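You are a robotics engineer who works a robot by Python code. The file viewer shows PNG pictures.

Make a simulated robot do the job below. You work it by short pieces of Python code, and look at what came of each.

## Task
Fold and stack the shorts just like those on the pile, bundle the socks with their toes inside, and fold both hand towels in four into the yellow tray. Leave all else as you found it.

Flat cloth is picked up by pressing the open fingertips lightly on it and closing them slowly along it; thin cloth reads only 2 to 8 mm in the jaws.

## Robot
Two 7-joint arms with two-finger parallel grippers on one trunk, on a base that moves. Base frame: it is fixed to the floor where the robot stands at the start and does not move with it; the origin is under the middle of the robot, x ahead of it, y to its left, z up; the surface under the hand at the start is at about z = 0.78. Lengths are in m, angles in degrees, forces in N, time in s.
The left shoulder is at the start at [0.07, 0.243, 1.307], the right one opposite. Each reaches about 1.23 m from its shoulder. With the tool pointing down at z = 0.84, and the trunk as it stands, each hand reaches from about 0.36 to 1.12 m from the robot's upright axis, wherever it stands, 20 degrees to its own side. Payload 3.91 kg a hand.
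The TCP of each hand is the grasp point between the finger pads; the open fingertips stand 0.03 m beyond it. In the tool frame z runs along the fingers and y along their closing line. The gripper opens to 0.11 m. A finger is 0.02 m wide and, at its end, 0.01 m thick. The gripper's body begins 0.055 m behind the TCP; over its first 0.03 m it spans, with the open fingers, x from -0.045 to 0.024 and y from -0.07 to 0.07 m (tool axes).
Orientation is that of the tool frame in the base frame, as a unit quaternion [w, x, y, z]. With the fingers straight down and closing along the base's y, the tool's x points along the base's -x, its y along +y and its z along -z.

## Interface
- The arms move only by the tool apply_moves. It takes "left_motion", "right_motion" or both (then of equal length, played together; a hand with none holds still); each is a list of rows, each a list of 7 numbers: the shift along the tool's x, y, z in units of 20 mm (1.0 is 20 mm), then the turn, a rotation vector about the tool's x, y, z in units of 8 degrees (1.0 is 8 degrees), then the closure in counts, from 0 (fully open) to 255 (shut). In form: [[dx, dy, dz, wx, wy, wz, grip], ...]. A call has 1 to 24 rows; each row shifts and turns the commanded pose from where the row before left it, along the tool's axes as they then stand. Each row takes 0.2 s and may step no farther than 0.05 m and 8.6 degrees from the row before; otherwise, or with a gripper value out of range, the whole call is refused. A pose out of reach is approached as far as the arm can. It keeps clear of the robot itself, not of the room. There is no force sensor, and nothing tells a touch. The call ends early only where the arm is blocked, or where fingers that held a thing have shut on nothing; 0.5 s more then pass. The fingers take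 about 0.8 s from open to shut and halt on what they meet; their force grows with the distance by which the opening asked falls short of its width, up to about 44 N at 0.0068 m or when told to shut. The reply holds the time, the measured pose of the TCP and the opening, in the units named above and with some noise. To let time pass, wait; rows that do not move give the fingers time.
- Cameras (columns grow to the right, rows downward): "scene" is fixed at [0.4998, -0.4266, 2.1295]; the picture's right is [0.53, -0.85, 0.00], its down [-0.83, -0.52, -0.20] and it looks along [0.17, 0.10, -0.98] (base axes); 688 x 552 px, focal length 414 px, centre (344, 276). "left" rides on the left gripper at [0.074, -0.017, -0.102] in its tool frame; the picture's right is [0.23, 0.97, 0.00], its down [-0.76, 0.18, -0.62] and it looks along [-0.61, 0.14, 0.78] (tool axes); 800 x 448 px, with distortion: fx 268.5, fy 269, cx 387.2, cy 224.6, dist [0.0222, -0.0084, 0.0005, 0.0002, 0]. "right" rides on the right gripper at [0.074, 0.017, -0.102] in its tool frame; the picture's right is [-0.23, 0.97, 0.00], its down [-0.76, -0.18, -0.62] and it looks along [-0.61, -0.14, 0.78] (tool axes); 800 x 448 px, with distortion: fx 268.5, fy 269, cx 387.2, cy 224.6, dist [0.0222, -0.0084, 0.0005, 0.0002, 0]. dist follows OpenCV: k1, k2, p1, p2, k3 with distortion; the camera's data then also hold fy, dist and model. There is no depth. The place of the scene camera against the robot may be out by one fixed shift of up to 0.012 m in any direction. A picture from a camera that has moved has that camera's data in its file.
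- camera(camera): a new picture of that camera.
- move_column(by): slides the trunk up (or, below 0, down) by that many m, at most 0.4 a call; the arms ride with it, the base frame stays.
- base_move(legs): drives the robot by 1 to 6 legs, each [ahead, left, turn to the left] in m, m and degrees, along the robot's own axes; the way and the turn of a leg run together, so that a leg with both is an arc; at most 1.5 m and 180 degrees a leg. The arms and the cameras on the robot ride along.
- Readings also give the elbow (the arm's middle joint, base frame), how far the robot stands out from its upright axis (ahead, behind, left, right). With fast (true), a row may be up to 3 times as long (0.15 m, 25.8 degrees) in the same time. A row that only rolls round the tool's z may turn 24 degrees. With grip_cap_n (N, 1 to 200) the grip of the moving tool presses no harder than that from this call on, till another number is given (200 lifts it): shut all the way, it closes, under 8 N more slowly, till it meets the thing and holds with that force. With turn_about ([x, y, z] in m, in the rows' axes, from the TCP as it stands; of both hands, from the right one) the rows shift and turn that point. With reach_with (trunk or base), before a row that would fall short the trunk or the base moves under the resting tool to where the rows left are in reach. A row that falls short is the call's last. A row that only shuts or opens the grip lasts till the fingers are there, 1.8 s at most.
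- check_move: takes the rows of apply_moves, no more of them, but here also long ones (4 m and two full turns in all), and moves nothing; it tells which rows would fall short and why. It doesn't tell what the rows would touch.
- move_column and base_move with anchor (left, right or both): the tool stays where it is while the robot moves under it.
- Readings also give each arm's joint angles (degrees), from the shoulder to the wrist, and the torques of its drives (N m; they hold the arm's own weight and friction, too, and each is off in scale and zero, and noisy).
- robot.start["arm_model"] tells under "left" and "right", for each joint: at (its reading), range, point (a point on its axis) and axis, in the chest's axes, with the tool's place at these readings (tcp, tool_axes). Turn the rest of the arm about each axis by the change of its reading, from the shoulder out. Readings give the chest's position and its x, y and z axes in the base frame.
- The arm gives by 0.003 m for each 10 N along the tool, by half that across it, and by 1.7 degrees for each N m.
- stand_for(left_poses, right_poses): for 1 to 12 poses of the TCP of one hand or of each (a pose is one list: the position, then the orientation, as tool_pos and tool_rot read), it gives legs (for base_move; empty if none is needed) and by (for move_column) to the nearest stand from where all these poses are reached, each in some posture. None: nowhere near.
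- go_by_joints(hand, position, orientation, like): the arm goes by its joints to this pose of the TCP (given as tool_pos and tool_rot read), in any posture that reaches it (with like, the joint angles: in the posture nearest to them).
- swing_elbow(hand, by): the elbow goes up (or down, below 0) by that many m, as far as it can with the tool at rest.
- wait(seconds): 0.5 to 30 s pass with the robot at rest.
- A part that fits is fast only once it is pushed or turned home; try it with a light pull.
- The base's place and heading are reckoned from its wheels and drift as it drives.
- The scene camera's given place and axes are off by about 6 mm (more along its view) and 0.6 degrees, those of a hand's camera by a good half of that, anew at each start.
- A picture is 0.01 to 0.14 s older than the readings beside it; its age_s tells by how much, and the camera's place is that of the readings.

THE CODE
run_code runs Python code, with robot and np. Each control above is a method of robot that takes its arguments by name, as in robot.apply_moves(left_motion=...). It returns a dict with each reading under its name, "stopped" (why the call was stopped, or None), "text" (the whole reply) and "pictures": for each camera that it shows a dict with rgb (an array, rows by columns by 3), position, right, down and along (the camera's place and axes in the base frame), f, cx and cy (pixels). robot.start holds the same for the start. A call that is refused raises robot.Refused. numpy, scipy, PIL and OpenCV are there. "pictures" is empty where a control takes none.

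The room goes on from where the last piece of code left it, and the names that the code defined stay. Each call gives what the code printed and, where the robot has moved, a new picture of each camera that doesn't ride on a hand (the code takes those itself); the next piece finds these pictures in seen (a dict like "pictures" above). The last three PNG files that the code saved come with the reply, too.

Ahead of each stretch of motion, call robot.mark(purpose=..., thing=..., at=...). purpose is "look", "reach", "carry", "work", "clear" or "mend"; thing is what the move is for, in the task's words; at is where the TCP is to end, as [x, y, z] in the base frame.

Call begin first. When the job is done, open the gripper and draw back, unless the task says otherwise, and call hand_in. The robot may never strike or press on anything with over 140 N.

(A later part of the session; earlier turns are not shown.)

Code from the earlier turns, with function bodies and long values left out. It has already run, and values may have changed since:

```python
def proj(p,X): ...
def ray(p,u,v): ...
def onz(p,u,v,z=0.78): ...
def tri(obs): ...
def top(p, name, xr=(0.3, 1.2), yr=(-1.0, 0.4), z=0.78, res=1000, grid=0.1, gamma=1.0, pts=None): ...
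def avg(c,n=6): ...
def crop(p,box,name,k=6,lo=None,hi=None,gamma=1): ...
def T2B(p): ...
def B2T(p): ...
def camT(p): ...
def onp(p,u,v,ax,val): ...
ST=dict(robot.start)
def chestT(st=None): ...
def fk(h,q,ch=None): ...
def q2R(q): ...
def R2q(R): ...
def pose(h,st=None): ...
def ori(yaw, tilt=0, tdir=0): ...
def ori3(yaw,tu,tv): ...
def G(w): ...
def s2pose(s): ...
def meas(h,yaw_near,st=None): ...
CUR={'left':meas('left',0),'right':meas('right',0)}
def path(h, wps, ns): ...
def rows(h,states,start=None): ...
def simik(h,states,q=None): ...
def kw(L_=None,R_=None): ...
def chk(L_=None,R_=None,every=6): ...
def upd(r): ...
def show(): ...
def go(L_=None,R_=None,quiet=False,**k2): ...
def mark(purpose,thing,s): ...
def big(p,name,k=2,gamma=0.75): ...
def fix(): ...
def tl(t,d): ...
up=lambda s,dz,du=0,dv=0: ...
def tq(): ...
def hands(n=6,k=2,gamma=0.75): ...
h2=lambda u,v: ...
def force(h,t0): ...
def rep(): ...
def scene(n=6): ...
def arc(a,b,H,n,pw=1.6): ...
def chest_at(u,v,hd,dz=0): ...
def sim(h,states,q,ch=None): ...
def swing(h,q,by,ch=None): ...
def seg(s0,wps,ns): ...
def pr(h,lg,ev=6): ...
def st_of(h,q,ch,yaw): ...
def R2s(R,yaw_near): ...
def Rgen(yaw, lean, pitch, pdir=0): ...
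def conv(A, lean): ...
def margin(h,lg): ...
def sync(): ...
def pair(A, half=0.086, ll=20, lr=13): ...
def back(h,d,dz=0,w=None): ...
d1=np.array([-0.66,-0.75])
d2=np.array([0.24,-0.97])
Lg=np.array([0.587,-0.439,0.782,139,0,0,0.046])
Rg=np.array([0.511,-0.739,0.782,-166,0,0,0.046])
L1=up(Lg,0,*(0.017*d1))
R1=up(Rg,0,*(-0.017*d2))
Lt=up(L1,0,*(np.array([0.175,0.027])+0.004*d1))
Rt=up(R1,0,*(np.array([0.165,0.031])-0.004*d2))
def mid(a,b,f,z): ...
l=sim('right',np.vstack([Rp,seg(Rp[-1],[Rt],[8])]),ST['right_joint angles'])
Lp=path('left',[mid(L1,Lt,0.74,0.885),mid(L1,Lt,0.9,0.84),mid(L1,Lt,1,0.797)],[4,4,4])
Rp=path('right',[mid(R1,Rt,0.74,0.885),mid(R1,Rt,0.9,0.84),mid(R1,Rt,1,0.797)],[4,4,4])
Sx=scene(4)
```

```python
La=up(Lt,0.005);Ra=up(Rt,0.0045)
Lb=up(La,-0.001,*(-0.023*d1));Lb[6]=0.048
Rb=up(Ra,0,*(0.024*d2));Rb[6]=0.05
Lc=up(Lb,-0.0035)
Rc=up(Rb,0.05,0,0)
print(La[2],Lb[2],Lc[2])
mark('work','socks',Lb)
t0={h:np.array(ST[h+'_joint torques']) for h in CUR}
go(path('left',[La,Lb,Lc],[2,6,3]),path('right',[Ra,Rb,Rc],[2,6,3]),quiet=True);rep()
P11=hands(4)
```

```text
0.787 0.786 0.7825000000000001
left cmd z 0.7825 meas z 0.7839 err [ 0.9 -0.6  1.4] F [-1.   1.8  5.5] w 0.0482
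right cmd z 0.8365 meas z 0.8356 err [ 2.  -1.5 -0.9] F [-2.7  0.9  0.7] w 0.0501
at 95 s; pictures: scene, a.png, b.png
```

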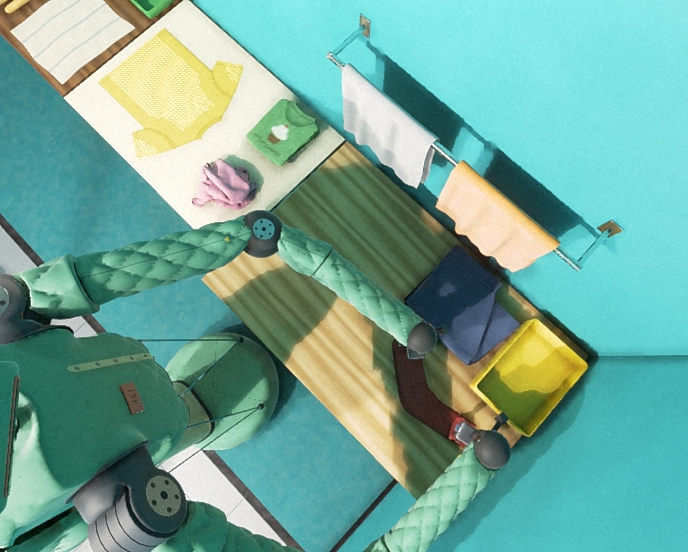

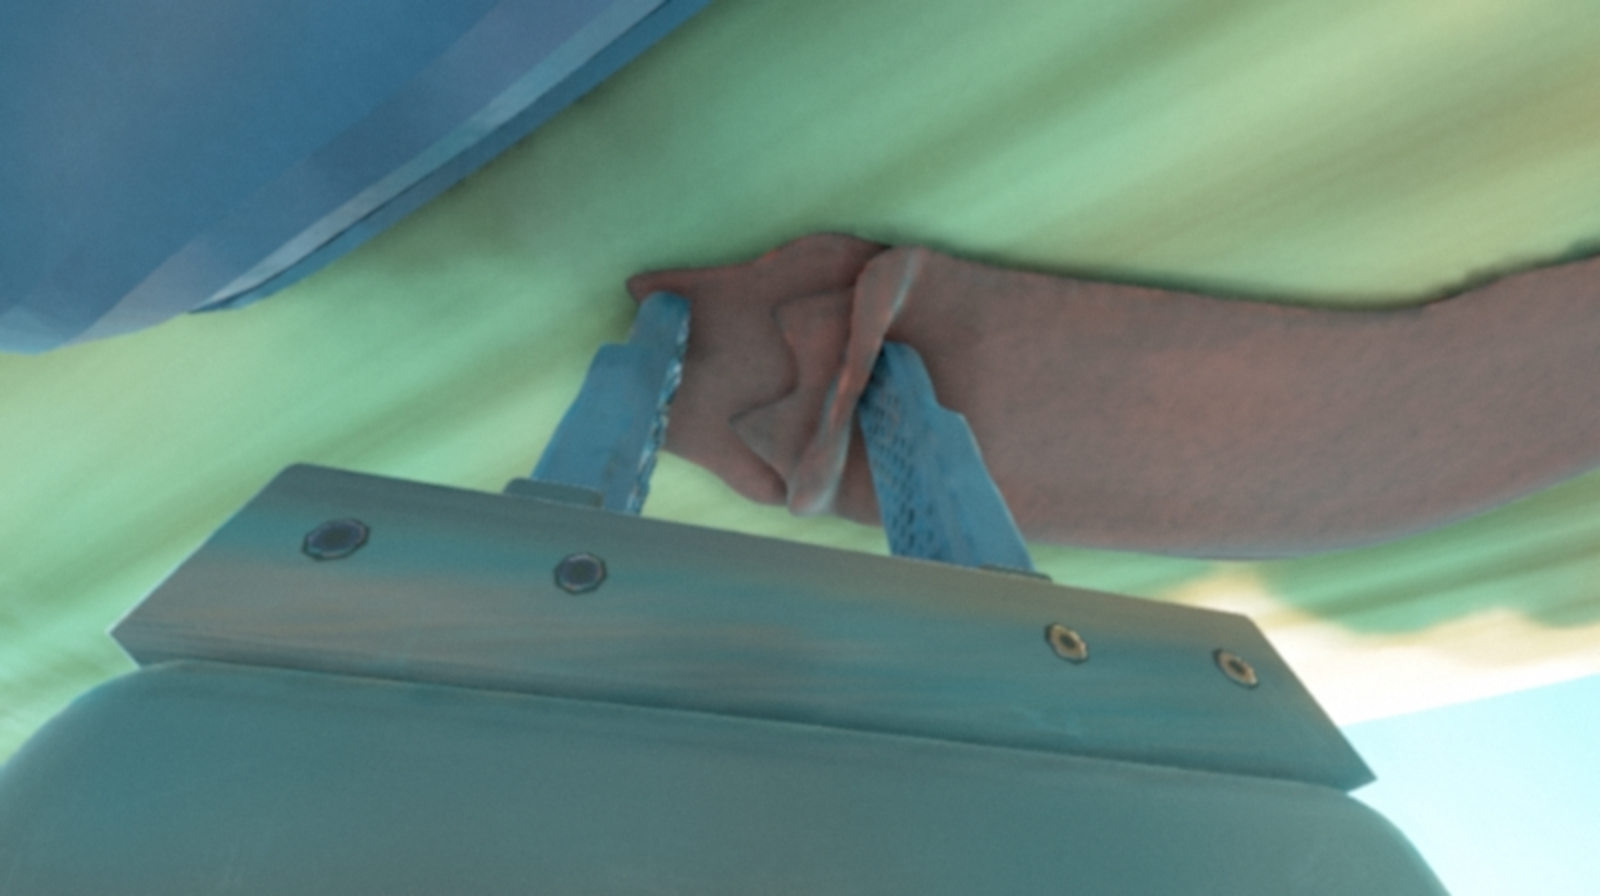

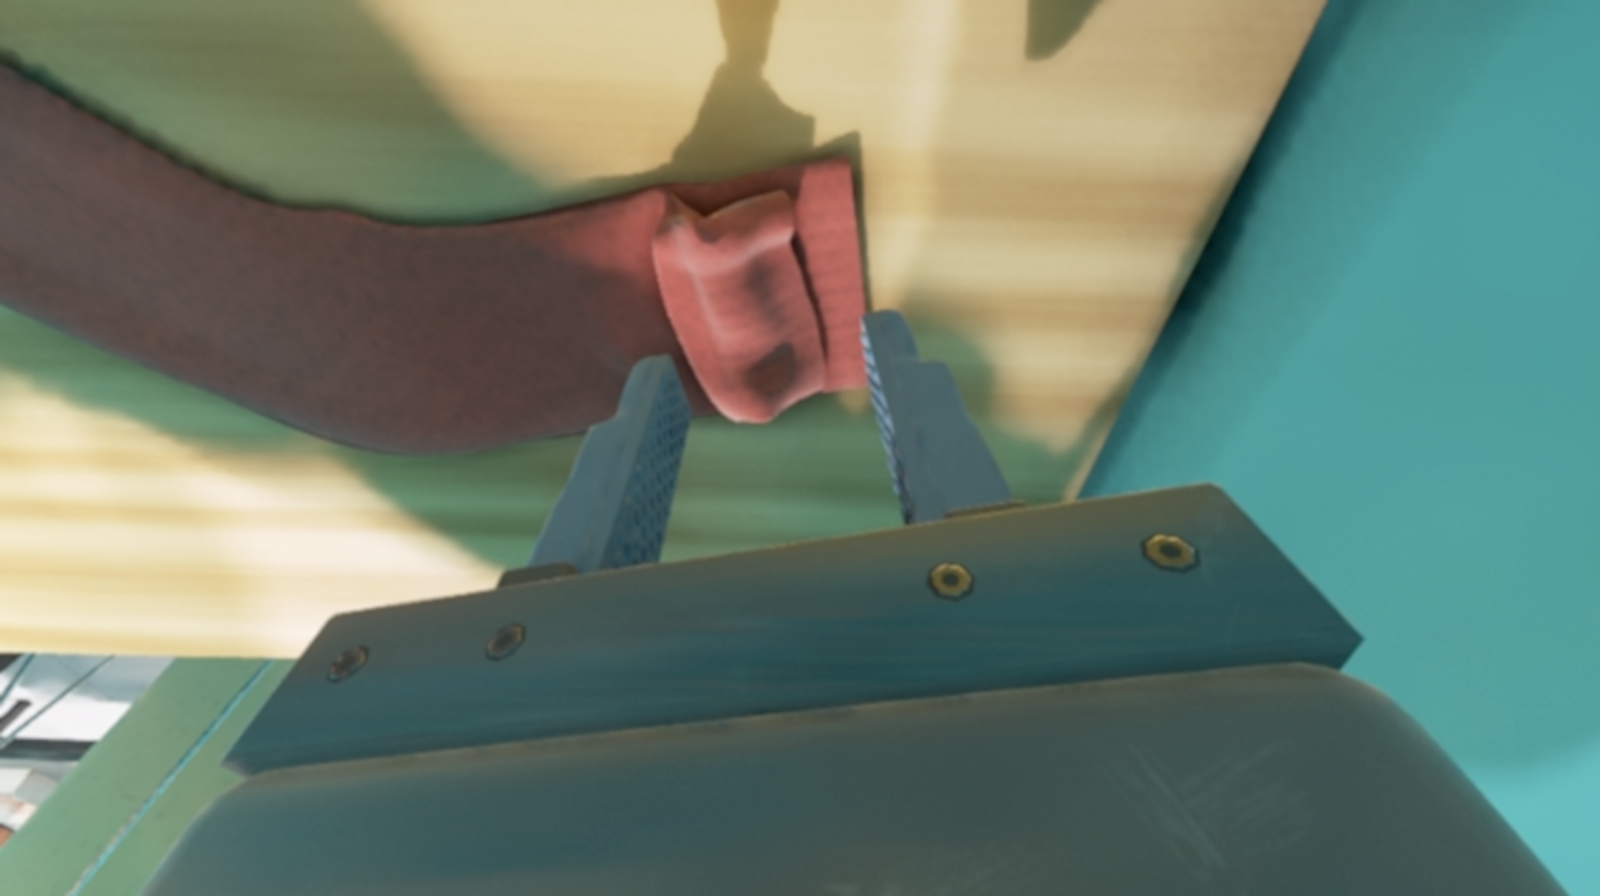

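```python
Ld=up(Lc,0,*(0.019*d1));Ld[6]=0
mark('work','socks',Ld)
go(np.vstack([path('left',[Ld],[7]),Ld]),quiet=True);rep()
Le=Ld.copy();Le[:3]=[0.684,-0.500,0.799]
mark('work','socks',Le)
go(arc(Ld,Le,0.043,12,2.0))
P11=hands(4)
Sx=scene(4);top(Sx,'c.png',xr=(0.38,0.86),yr=(-0.88,-0.3),res=2000,gamma=0.7,z=0.786,grid=0.05);
```

```text
left cmd z 0.7825 meas z 0.7840 err [ 1.5 -0.1  1.5] F [0.5 2.7 7.3] w 0.007
right cmd z 0.8365 meas z 0.8353 err [ 1.5 -1.6 -1.2] F [-1.5  0.1 -0.5] w 0.0501
left tip [  0.6848  -0.5003   0.7995 138.865   -0.0572  -0.2218   0.007 ] err mm [ 0.8 -0.3  0.5] elbow [ 0.6  -0.02  1.17] q [  75.  -20. -105.   56.  -97.   74.   45.]
right tip [   0.6782   -0.7127    0.8353 -165.623     0.223     0.0527    0.0501] err mm [ 1.5 -1.8 -1.2] elbow [ 0.17 -0.68  1.02] q [  15.   56.  -10.   92. -123.   97.  -14.]
at 100 s; pictures: scene, a.png, b.png, c.png
```

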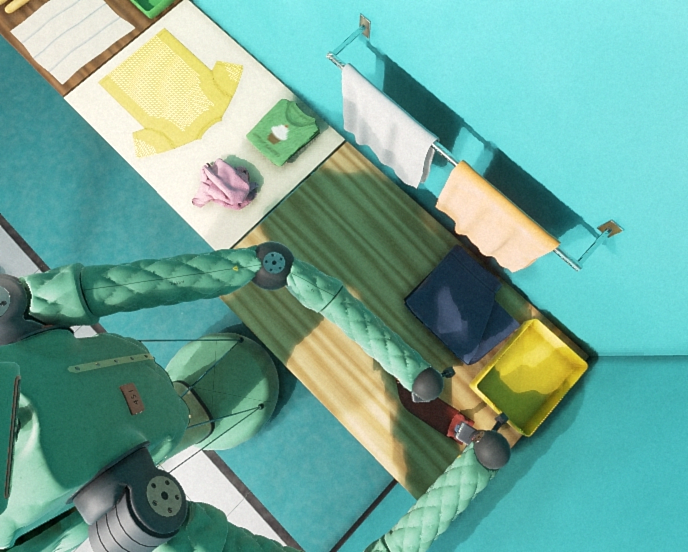

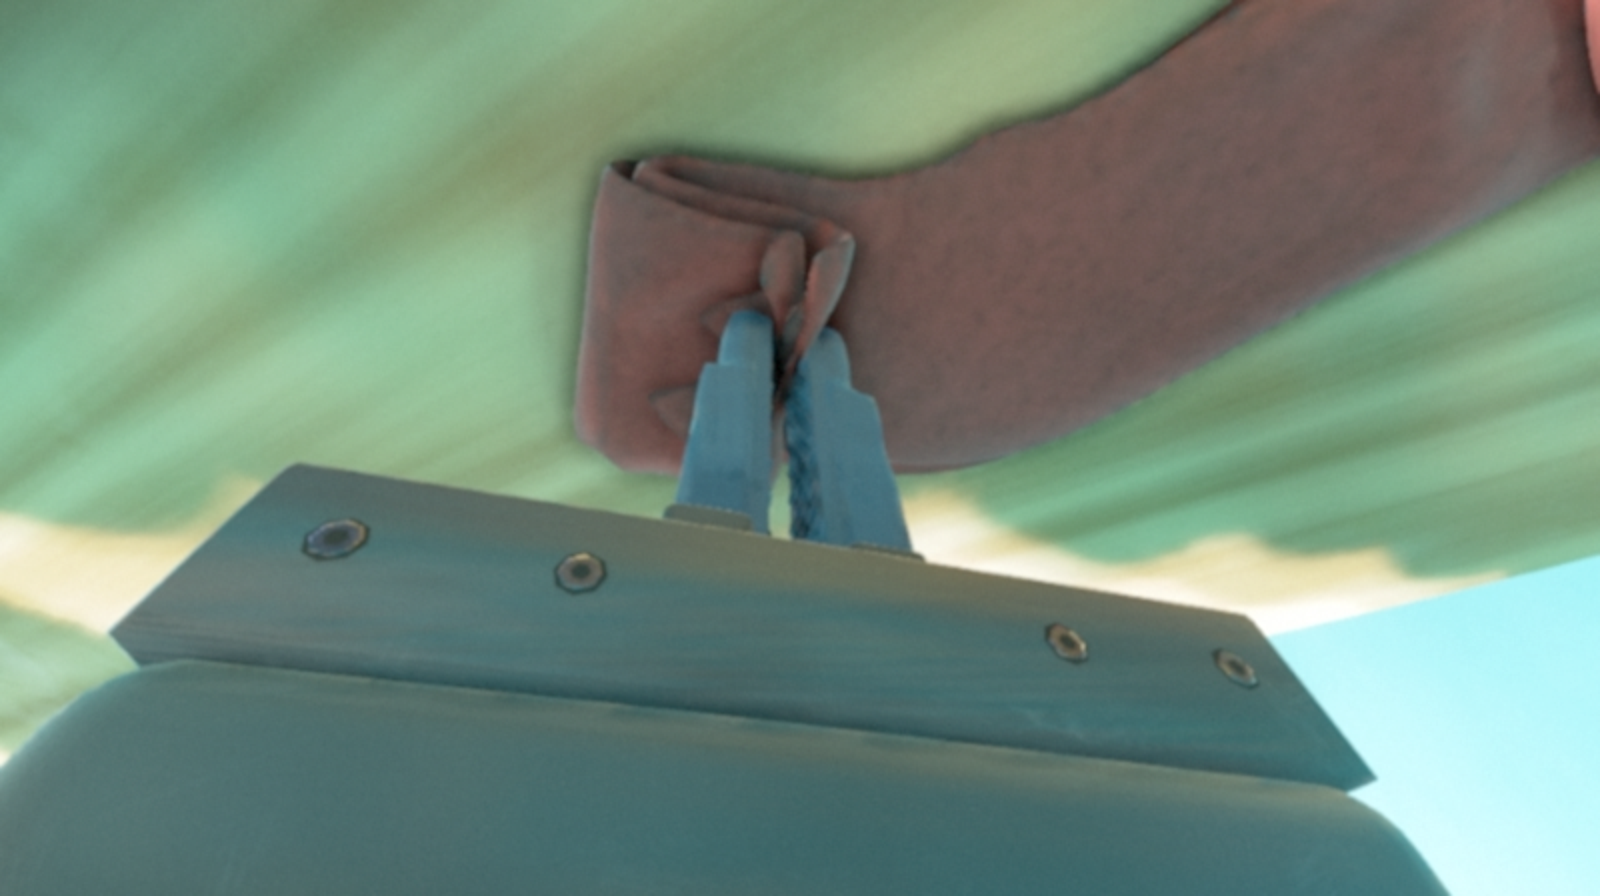

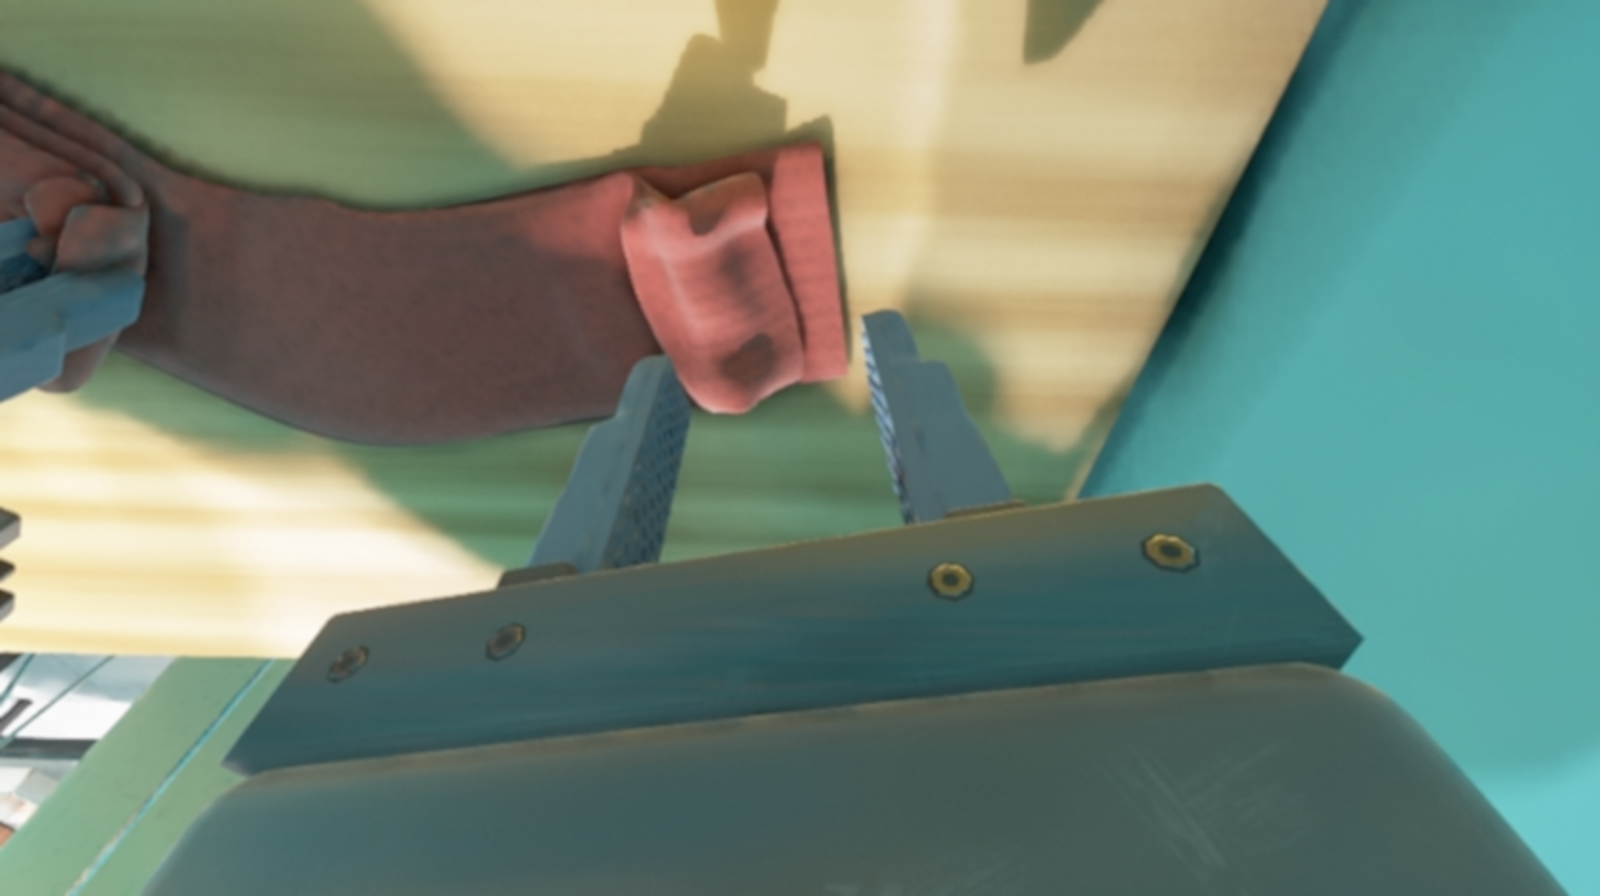

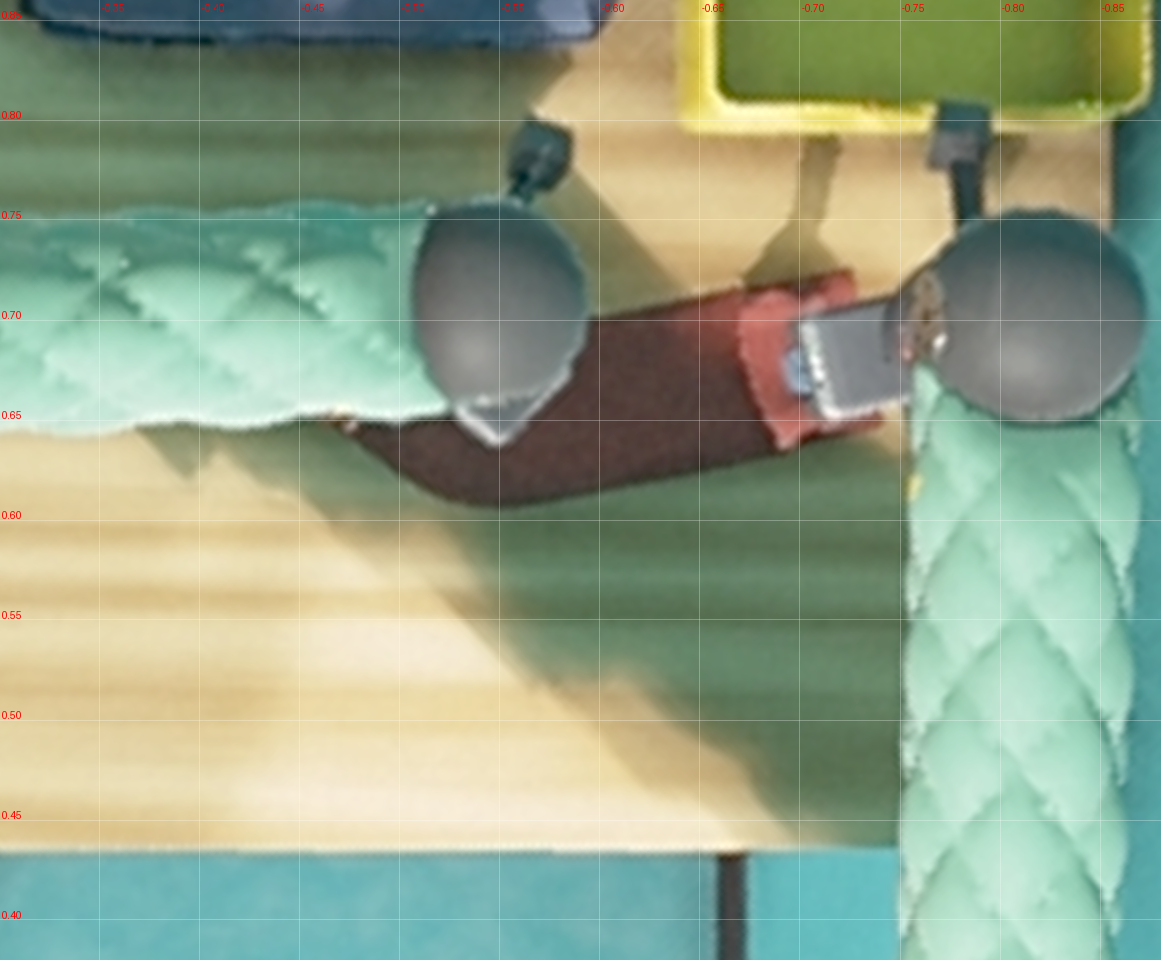

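```python
top(P11['left'],'a.png',xr=(0.58,0.82),yr=(-0.66,-0.38),res=4000,gamma=0.7,z=0.795,grid=0.02);
fa=onz(P11['left'],*h2(605,170),0.794);fb=onz(P11['left'],*h2(578,430),0.794);print(fa,fb)
F=(fa+fb)/2
g=np.array([F[0],F[1],0.80,139,*tl(45,-131),0.035]);e=np.array([0.665,-0.585,0.805,160,*tl(10,-110),0])
for by in(0,-0.1,-0.15):
    q=swing('left',ST['left_joint angles'],by) if by else ST['left_joint angles']
    l=sim('left',np.vstack([seg(CUR['left'],[g],[8]),arc(g,e,0.05,12)]),q);print(by,margin('left',l));pr('left',l,8)
print(robot.check_move(**kw(np.vstack([seg(CUR['left'],[g],[8]),arc(g,e,0.05,12)])))['text'])
```

```text
[ 0.7465 -0.4889  0.794 ] [ 0.6921 -0.4337  0.794 ]
0 margin [ 97.   0.  44.  42.  66.  44. 113.] elbow zmin 1.05 vmin -0.04 err 0.087 maxdq 6
  left 7 [ 61.  -7. -83.  55. -76.  65.  14.] [0.61 0.1  1.05] 0.0
  left 15 [ 72. -20. -97.  53. -89.  66.  50.] [ 0.6  -0.01  1.15] 0.0
  left 19 [ 69. -23. -99.  44. -98.  69.  59.] [ 0.58 -0.04  1.13] 0.0867
-0.1 margin [109.   0.  64.  42.  44.  30. 116.] elbow zmin 0.98 vmin -0.04 err 0.086 maxdq 5
  left 7 [ 50. -10. -62.  55. -98.  76.  14.] [0.56 0.08 0.98] 0.0
  left 15 [  59.  -21.  -74.   53. -115.   79.   47.] [ 0.56 -0.02  1.06] 0.0
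  left 19 [  61.  -23.  -83.   44. -117.   77.   56.] [ 0.56 -0.04  1.08] 0.0862
-0.15 margin [110.   0.  69.  42.  29.  24. 117.] elbow zmin 0.95 vmin -0.03 err 0.094 maxdq 5
  left 7 [  44.  -14.  -49.   55. -112.   84.   12.] [0.52 0.05 0.95] 0.0
  left 15 [  51.  -23.  -61.   53. -130.   86.   43.] [ 0.52 -0.03  1.02] 0.0095
  left 19 [  58.  -23.  -78.   44. -123.   79.   55.] [ 0.55 -0.03  1.06] 0.0936
left hand would fall short: row 18, 19, 20 (row 18: the arm would meet the robot's body; short by 0.012 m and 2.0 degrees; no clear posture reaches the last pose from here; it does with the base 0.0 m ahead and -0.1 to the left; it does with the tool turned by [-15.0, -3.0, 2.0] degrees about the base axes; with reach_with the robot looks for a place from which the rows are in reach)
at 100 s; pictures: scene, a.png
```

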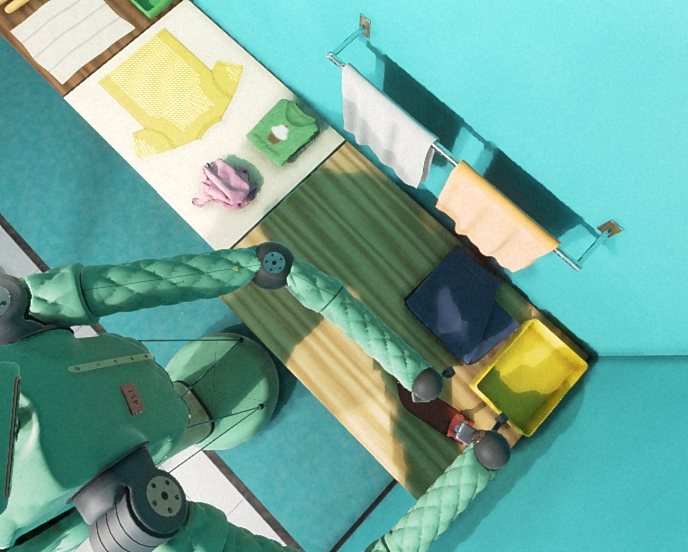

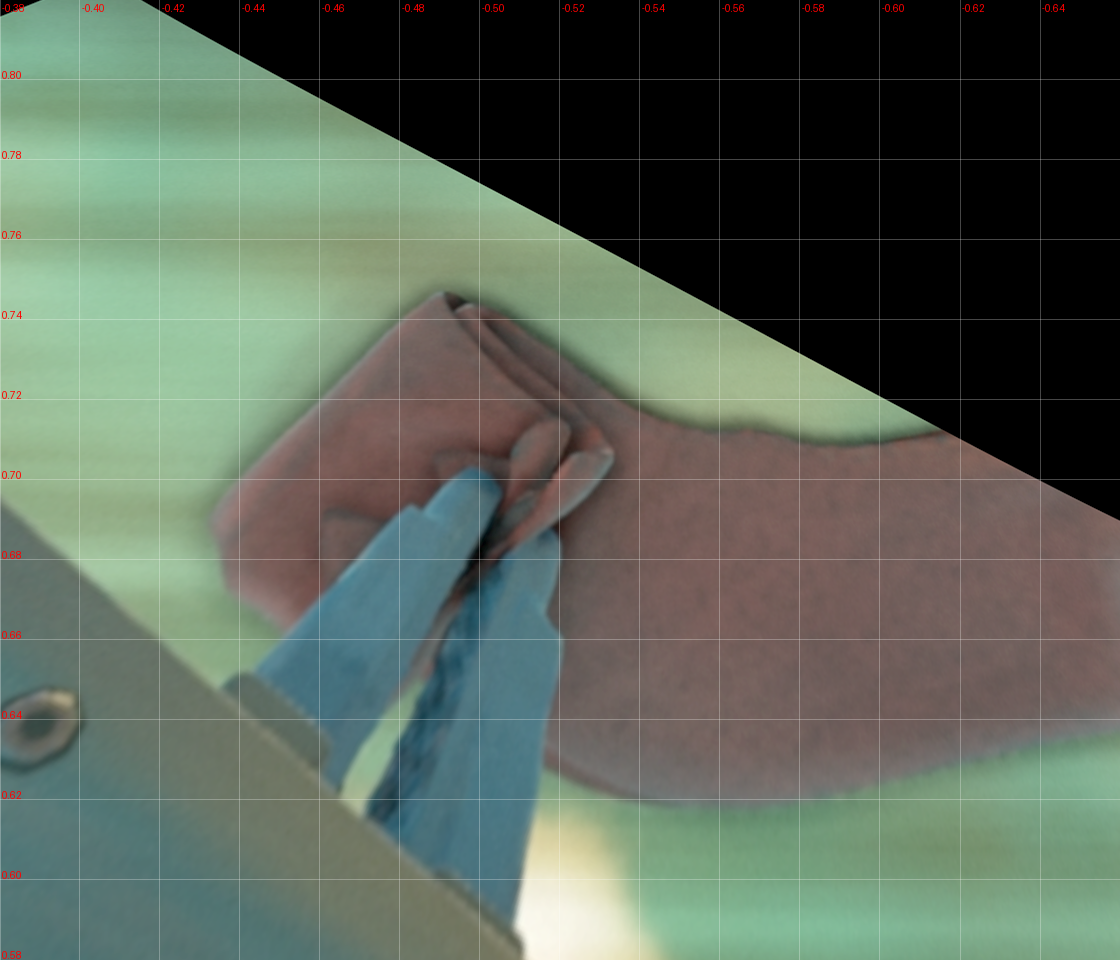

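```python
a=CUR['left'];La=up(a,-0.005);Lb=up(La,0,*(0.007*d1));Lb[6]=0.026
Lw=np.array([0.72,-0.10,0.99,110,10,-5,0.05])
Lp=path('left',[La,Lb,up(Lb,0.045,0.005,0.008),Lw],[2,3,3,14])
Rg=np.array([0.712,-0.467,0.835,-225,0,0,0.034])
b=CUR['right'];Rp=np.vstack([np.tile(b,(9,1)),seg(b,[[0.70,-0.58,0.855,-196,0,0,0.04],Rg],[6,7])])
chk(Lp,Rp,0)
e=np.array([0.655,-0.575,0.80,-200,*tl(40,70),0]);l=sim('right',np.vstack([Rp,seg(Rg,[up(Rg,-0.05)],[3]),arc(up(Rg,-0.05),e,0.05,12)]),ST['right_joint angles']);print(margin('right',l));pr('right',l,7)
```

```text
left_motion 22 max step 0.04920815346178447 3.943612329894143
right_motion 22 max step 0.02514047853615981 5.338312958794891
every row is in reach
margin [ 70.  57. 134.  40.  21.   2. 115.] elbow zmin 0.88 vmin -0.68 err 0.000 maxdq 7
  right 6 [  16.   56.  -11.   90. -123.   97.  -14.] [ 0.18 -0.68  1.01] 0.0
  right 13 [  18.   48.  -10.   99. -129.  105.   19.] [ 0.21 -0.64  0.96] 0.0
  right 20 [  18.   36.  -11.  104. -139.  112.   54.] [ 0.24 -0.56  0.9 ] 0.0
  right 27 [  14.   36.   -7.  103. -134.  107.   50.] [ 0.22 -0.55  0.88] 0.0
  right 34 [   5.   37.   11.   96. -108.   99.   19.] [ 0.14 -0.56  0.88] 0.0
  right 36 [   4.   36.   13.   93. -105.   98.   13.] [ 0.14 -0.56  0.88] 0.0
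at 100 s; pictures: scene
```

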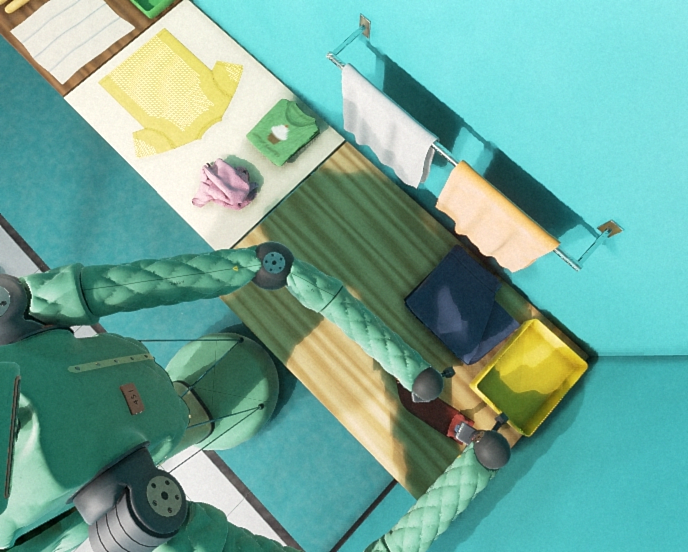

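```python
mark('reach','socks',Rg)
go(Lp,Rp)
P12=hands(4)
top(P12['right'],'a.png',xr=(0.58,0.82),yr=(-0.70,-0.38),res=4000,gamma=0.7,z=0.795,grid=0.02);
Sx=scene(4)
```

```text
left tip [  0.7211  -0.0979   0.9897 110.0231  10.1264  -4.9319   0.0501] err mm [ 1.1  2.1 -0.3] elbow [0.68 0.41 1.33] q [  94.   27. -105.  115. -104.   73.   28.]
right tip [   0.7124   -0.4667    0.8351 -224.774    -0.2521   -0.0457    0.035 ] err mm [0.4 0.3 0.1] elbow [ 0.24 -0.64  0.98] q [  24.   49.  -27.  106. -126.  102.   69.]
at 106 s; pictures: scene, b.png, a.png
```

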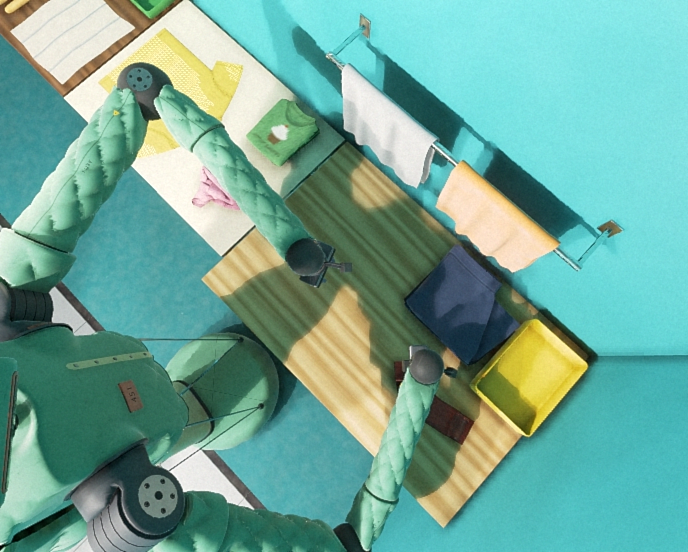

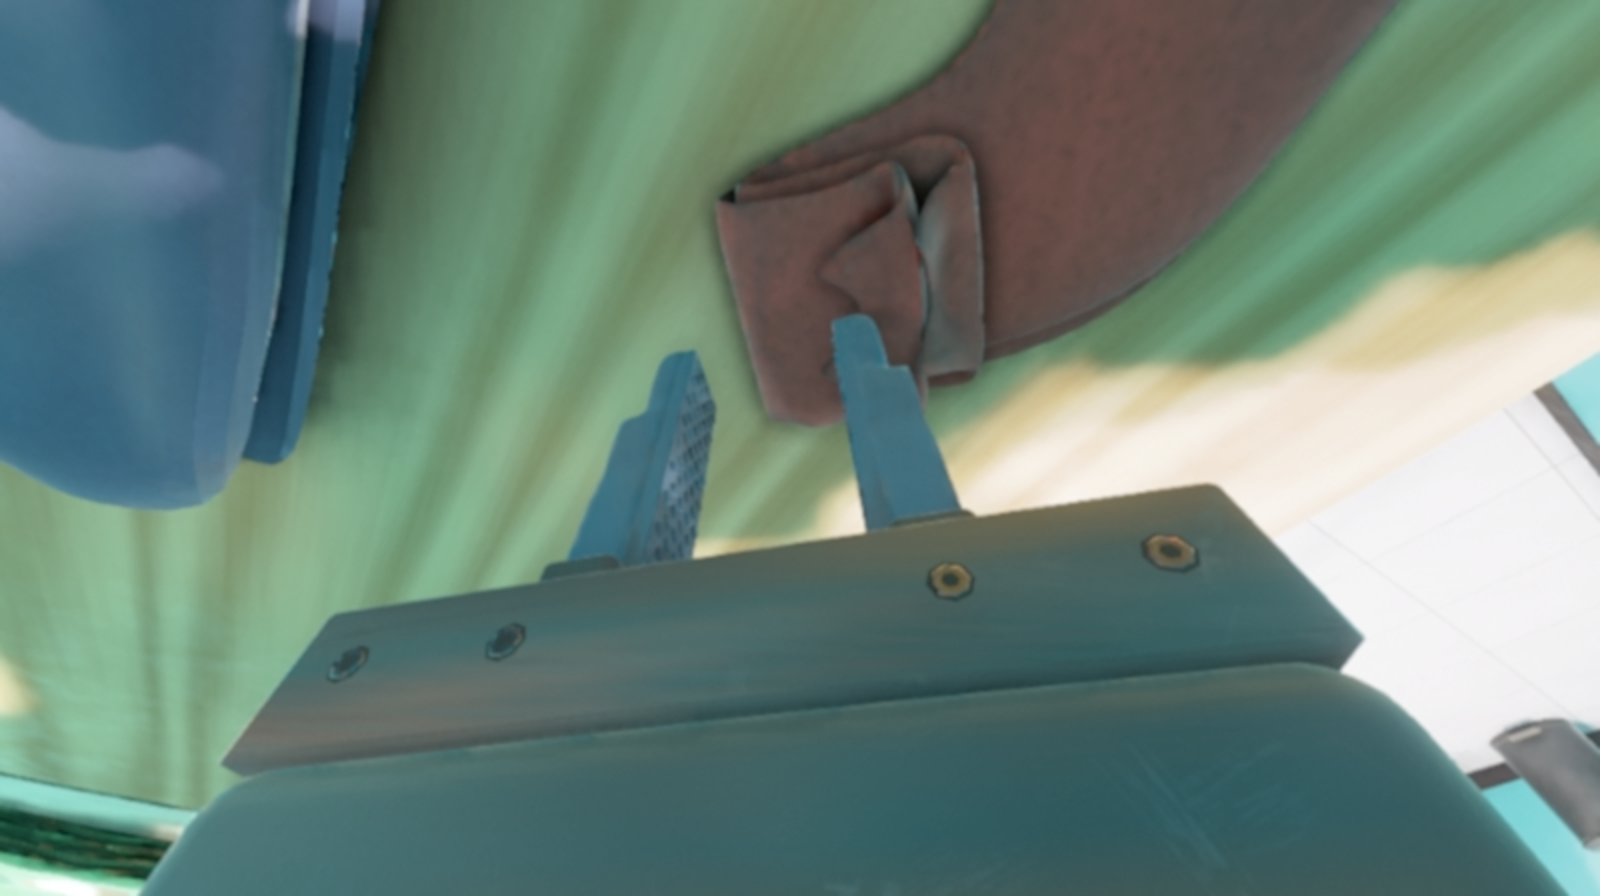

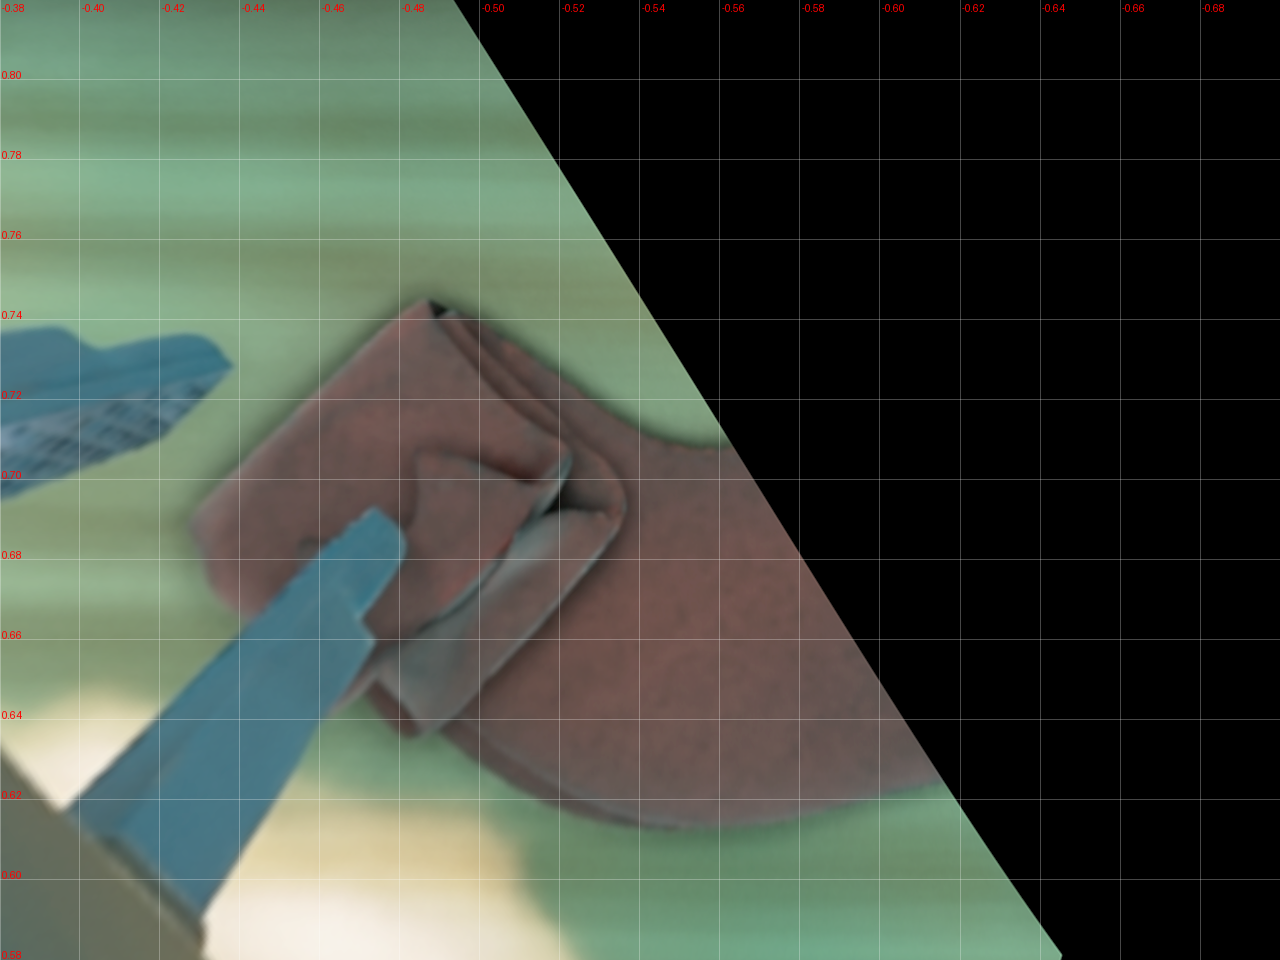

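```python
ds=np.array([-0.707,-0.707])
Rg=np.array([0.7055,-0.4645,0.783,-225,*tl(8,-135),0.036])
t0={h:np.array(ST[h+'_joint torques']) for h in CUR}
Rp=path('right',[up(Rg,0.02),Rg],[3,3])
print(robot.check_move(**kw(None,Rp))['text'])
go(None,Rp,quiet=True);rep()
Rd=up(Rg,0.0005,*(0.010*ds));Rd[6]=0
mark('work','socks',Rd)
go(None,np.vstack([path('right',[Rd],[6]),Rd]));rep()
P12=hands(4)
```

```text
every row is in reach
left cmd z 0.9900 meas z 0.9902 err [0.3 2.2 0.2] F [-2.   2.3  2.3] w 0.0501
right cmd z 0.7830 meas z 0.7857 err [ 0.  -0.1  2.7] F [-4.4 -0.5  7.1] w 0.035
left tip [  0.7206  -0.0981   0.99   110.0231  10.1264  -4.9319   0.0501] err mm [ 0.6  1.9 -0. ] elbow [0.68 0.41 1.33] q [  94.   26. -105.  115. -104.   73.   28.]
right tip [   0.6994   -0.4711    0.7872 -224.5806   -5.6525   -5.8869    0.0067] err mm [1.  0.5 3.7] elbow [ 0.25 -0.65  1.  ] q [  28.   51.  -38.  102. -127.  101.   72.]
left cmd z 0.9900 meas z 0.9900 err [ 0.6  1.9 -0. ] F [-1.5  0.5  1.2] w 0.0501
right cmd z 0.7835 meas z 0.7872 err [1.  0.5 3.7] F [-1.4  0.1  9.2] w 0.0067
at 109 s; pictures: scene, a.png, b.png
```

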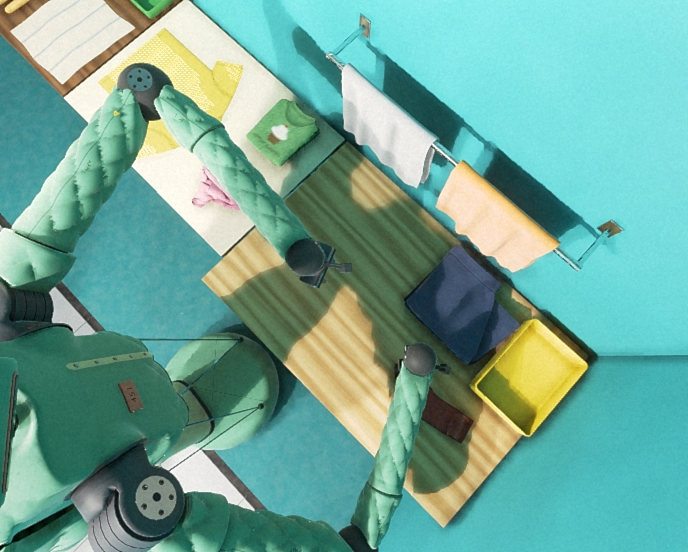

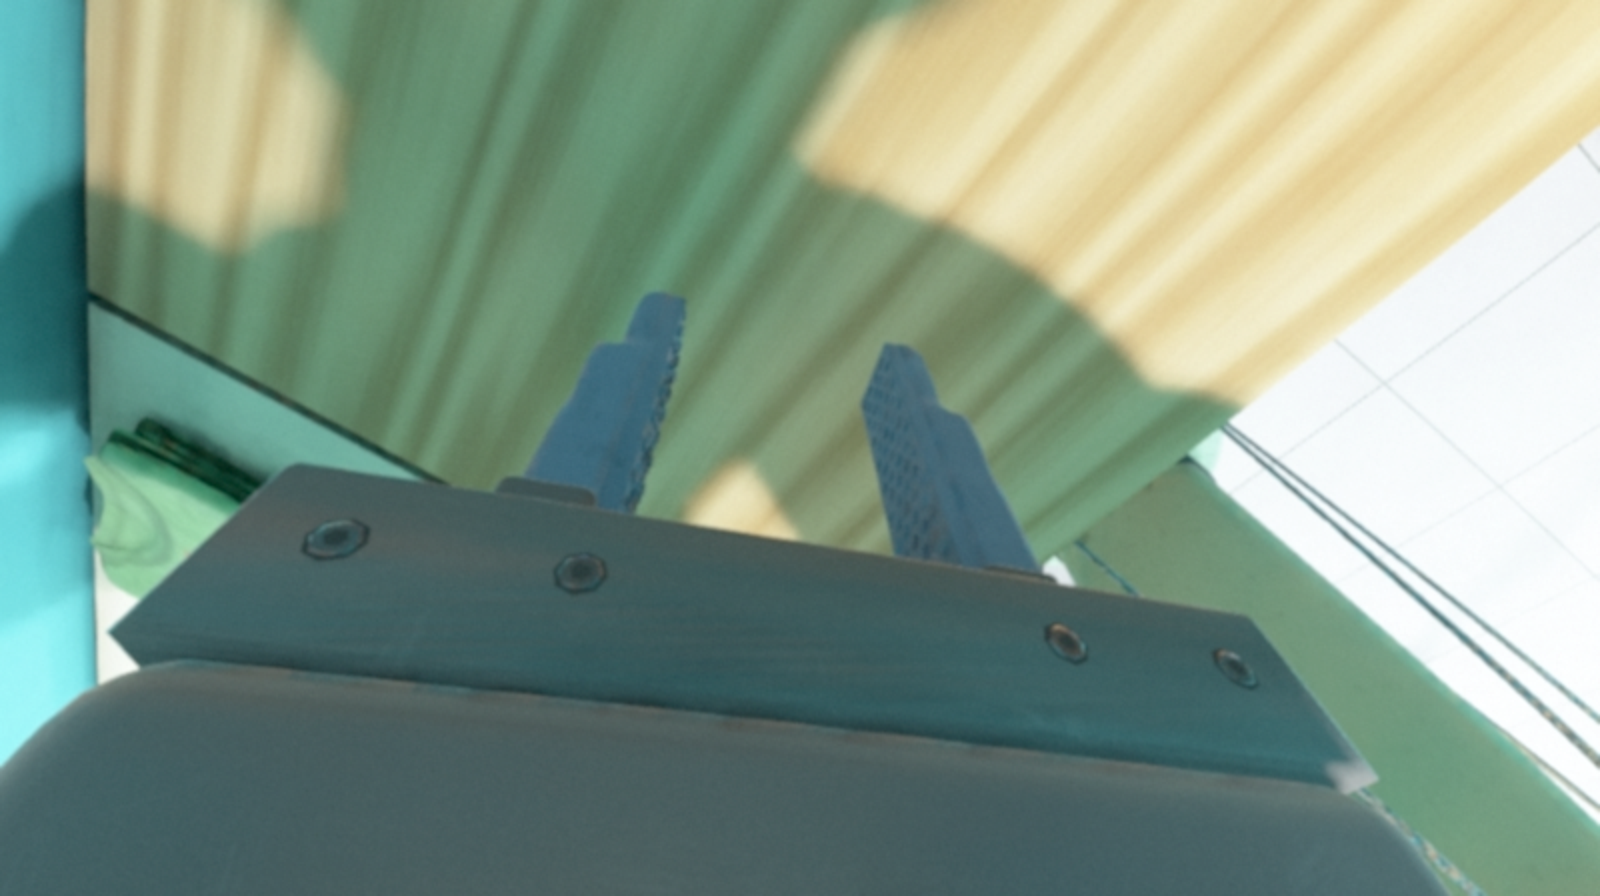

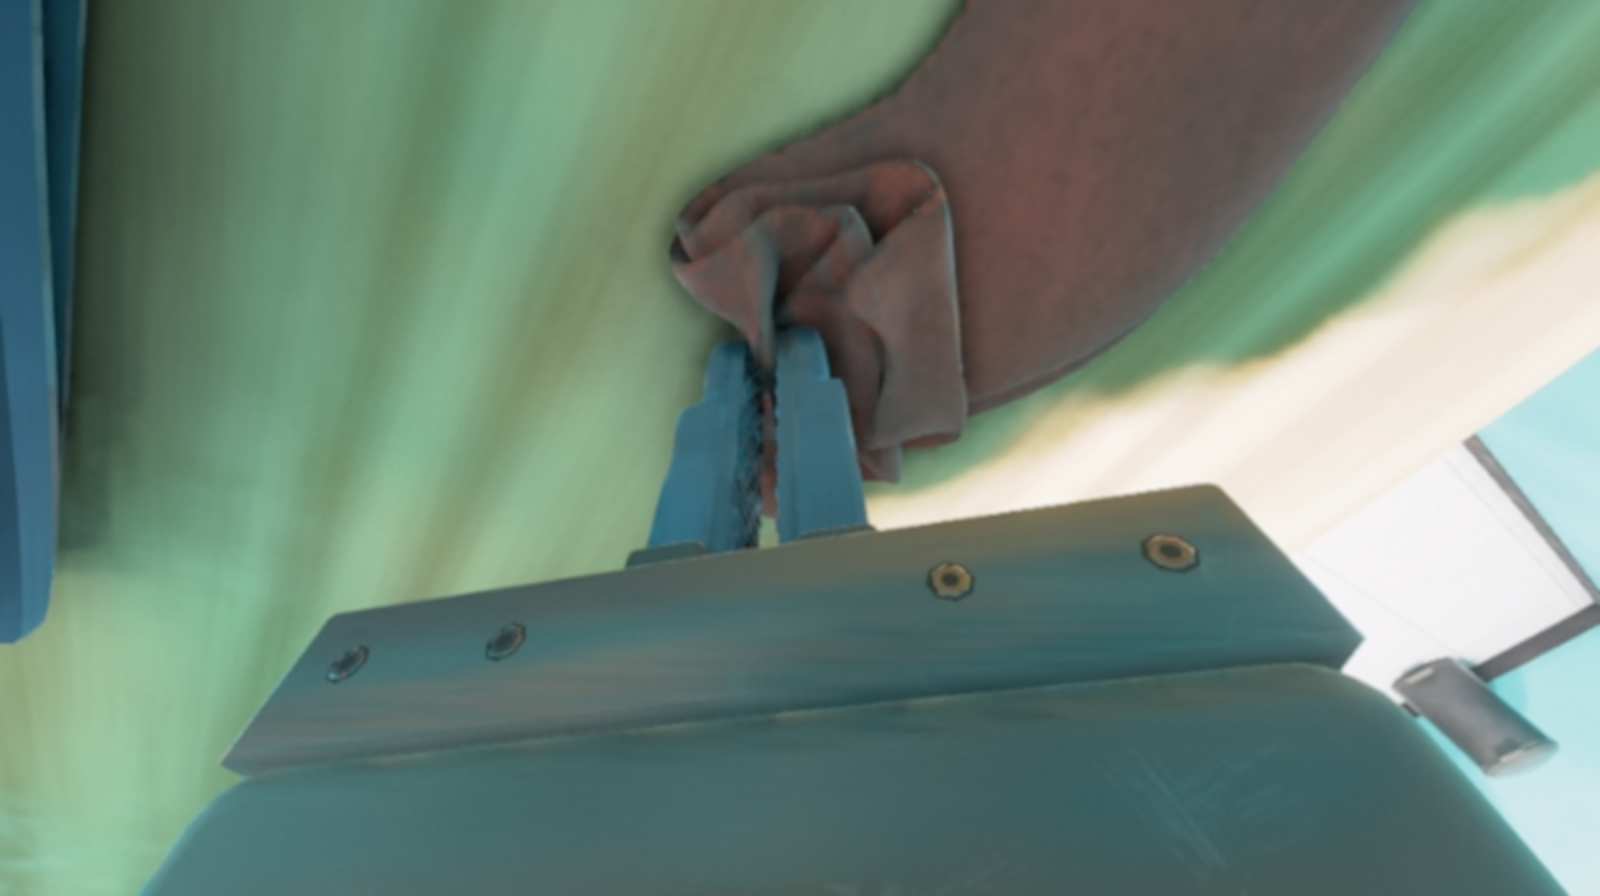

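```python
Re=np.array([0.660,-0.577,0.806,-184,*tl(36,86),0])
Rp=arc(Rd,Re,0.052,14,2.0)
print(robot.check_move(**kw(None,Rp))['text']);print(margin('right',sim('right',Rp,ST['right_joint angles'])))
mark('work','socks',Re)
go(None,Rp)
P12=hands(4)
Sx=scene(6);top(Sx,'c.png',xr=(0.55,0.85),yr=(-0.8,-0.4),res=3000,gamma=0.6,z=0.795,grid=0.05);
```

```text
every row is in reach
margin [ 79.  74. 109.  42.  39.  15. 103.] elbow zmin 1.00 vmin -0.70 err 0.000 maxdq 7
left tip [  0.7207  -0.0982   0.9899 110.0231  10.1264  -4.9319   0.0501] err mm [ 0.7  1.8 -0.1] elbow [0.67 0.41 1.33] q [  94.   27. -105.  115. -104.   73.   28.]
right tip [   0.6604   -0.5781    0.8055 -183.8728    2.1751   35.8932    0.0062] err mm [ 0.4 -1.1 -0.5] elbow [ 0.15 -0.7   1.04] q [ 12.  60. -18.  90. -84.  83.   3.]
at 113 s; pictures: scene, a.png, b.png, c.png
```

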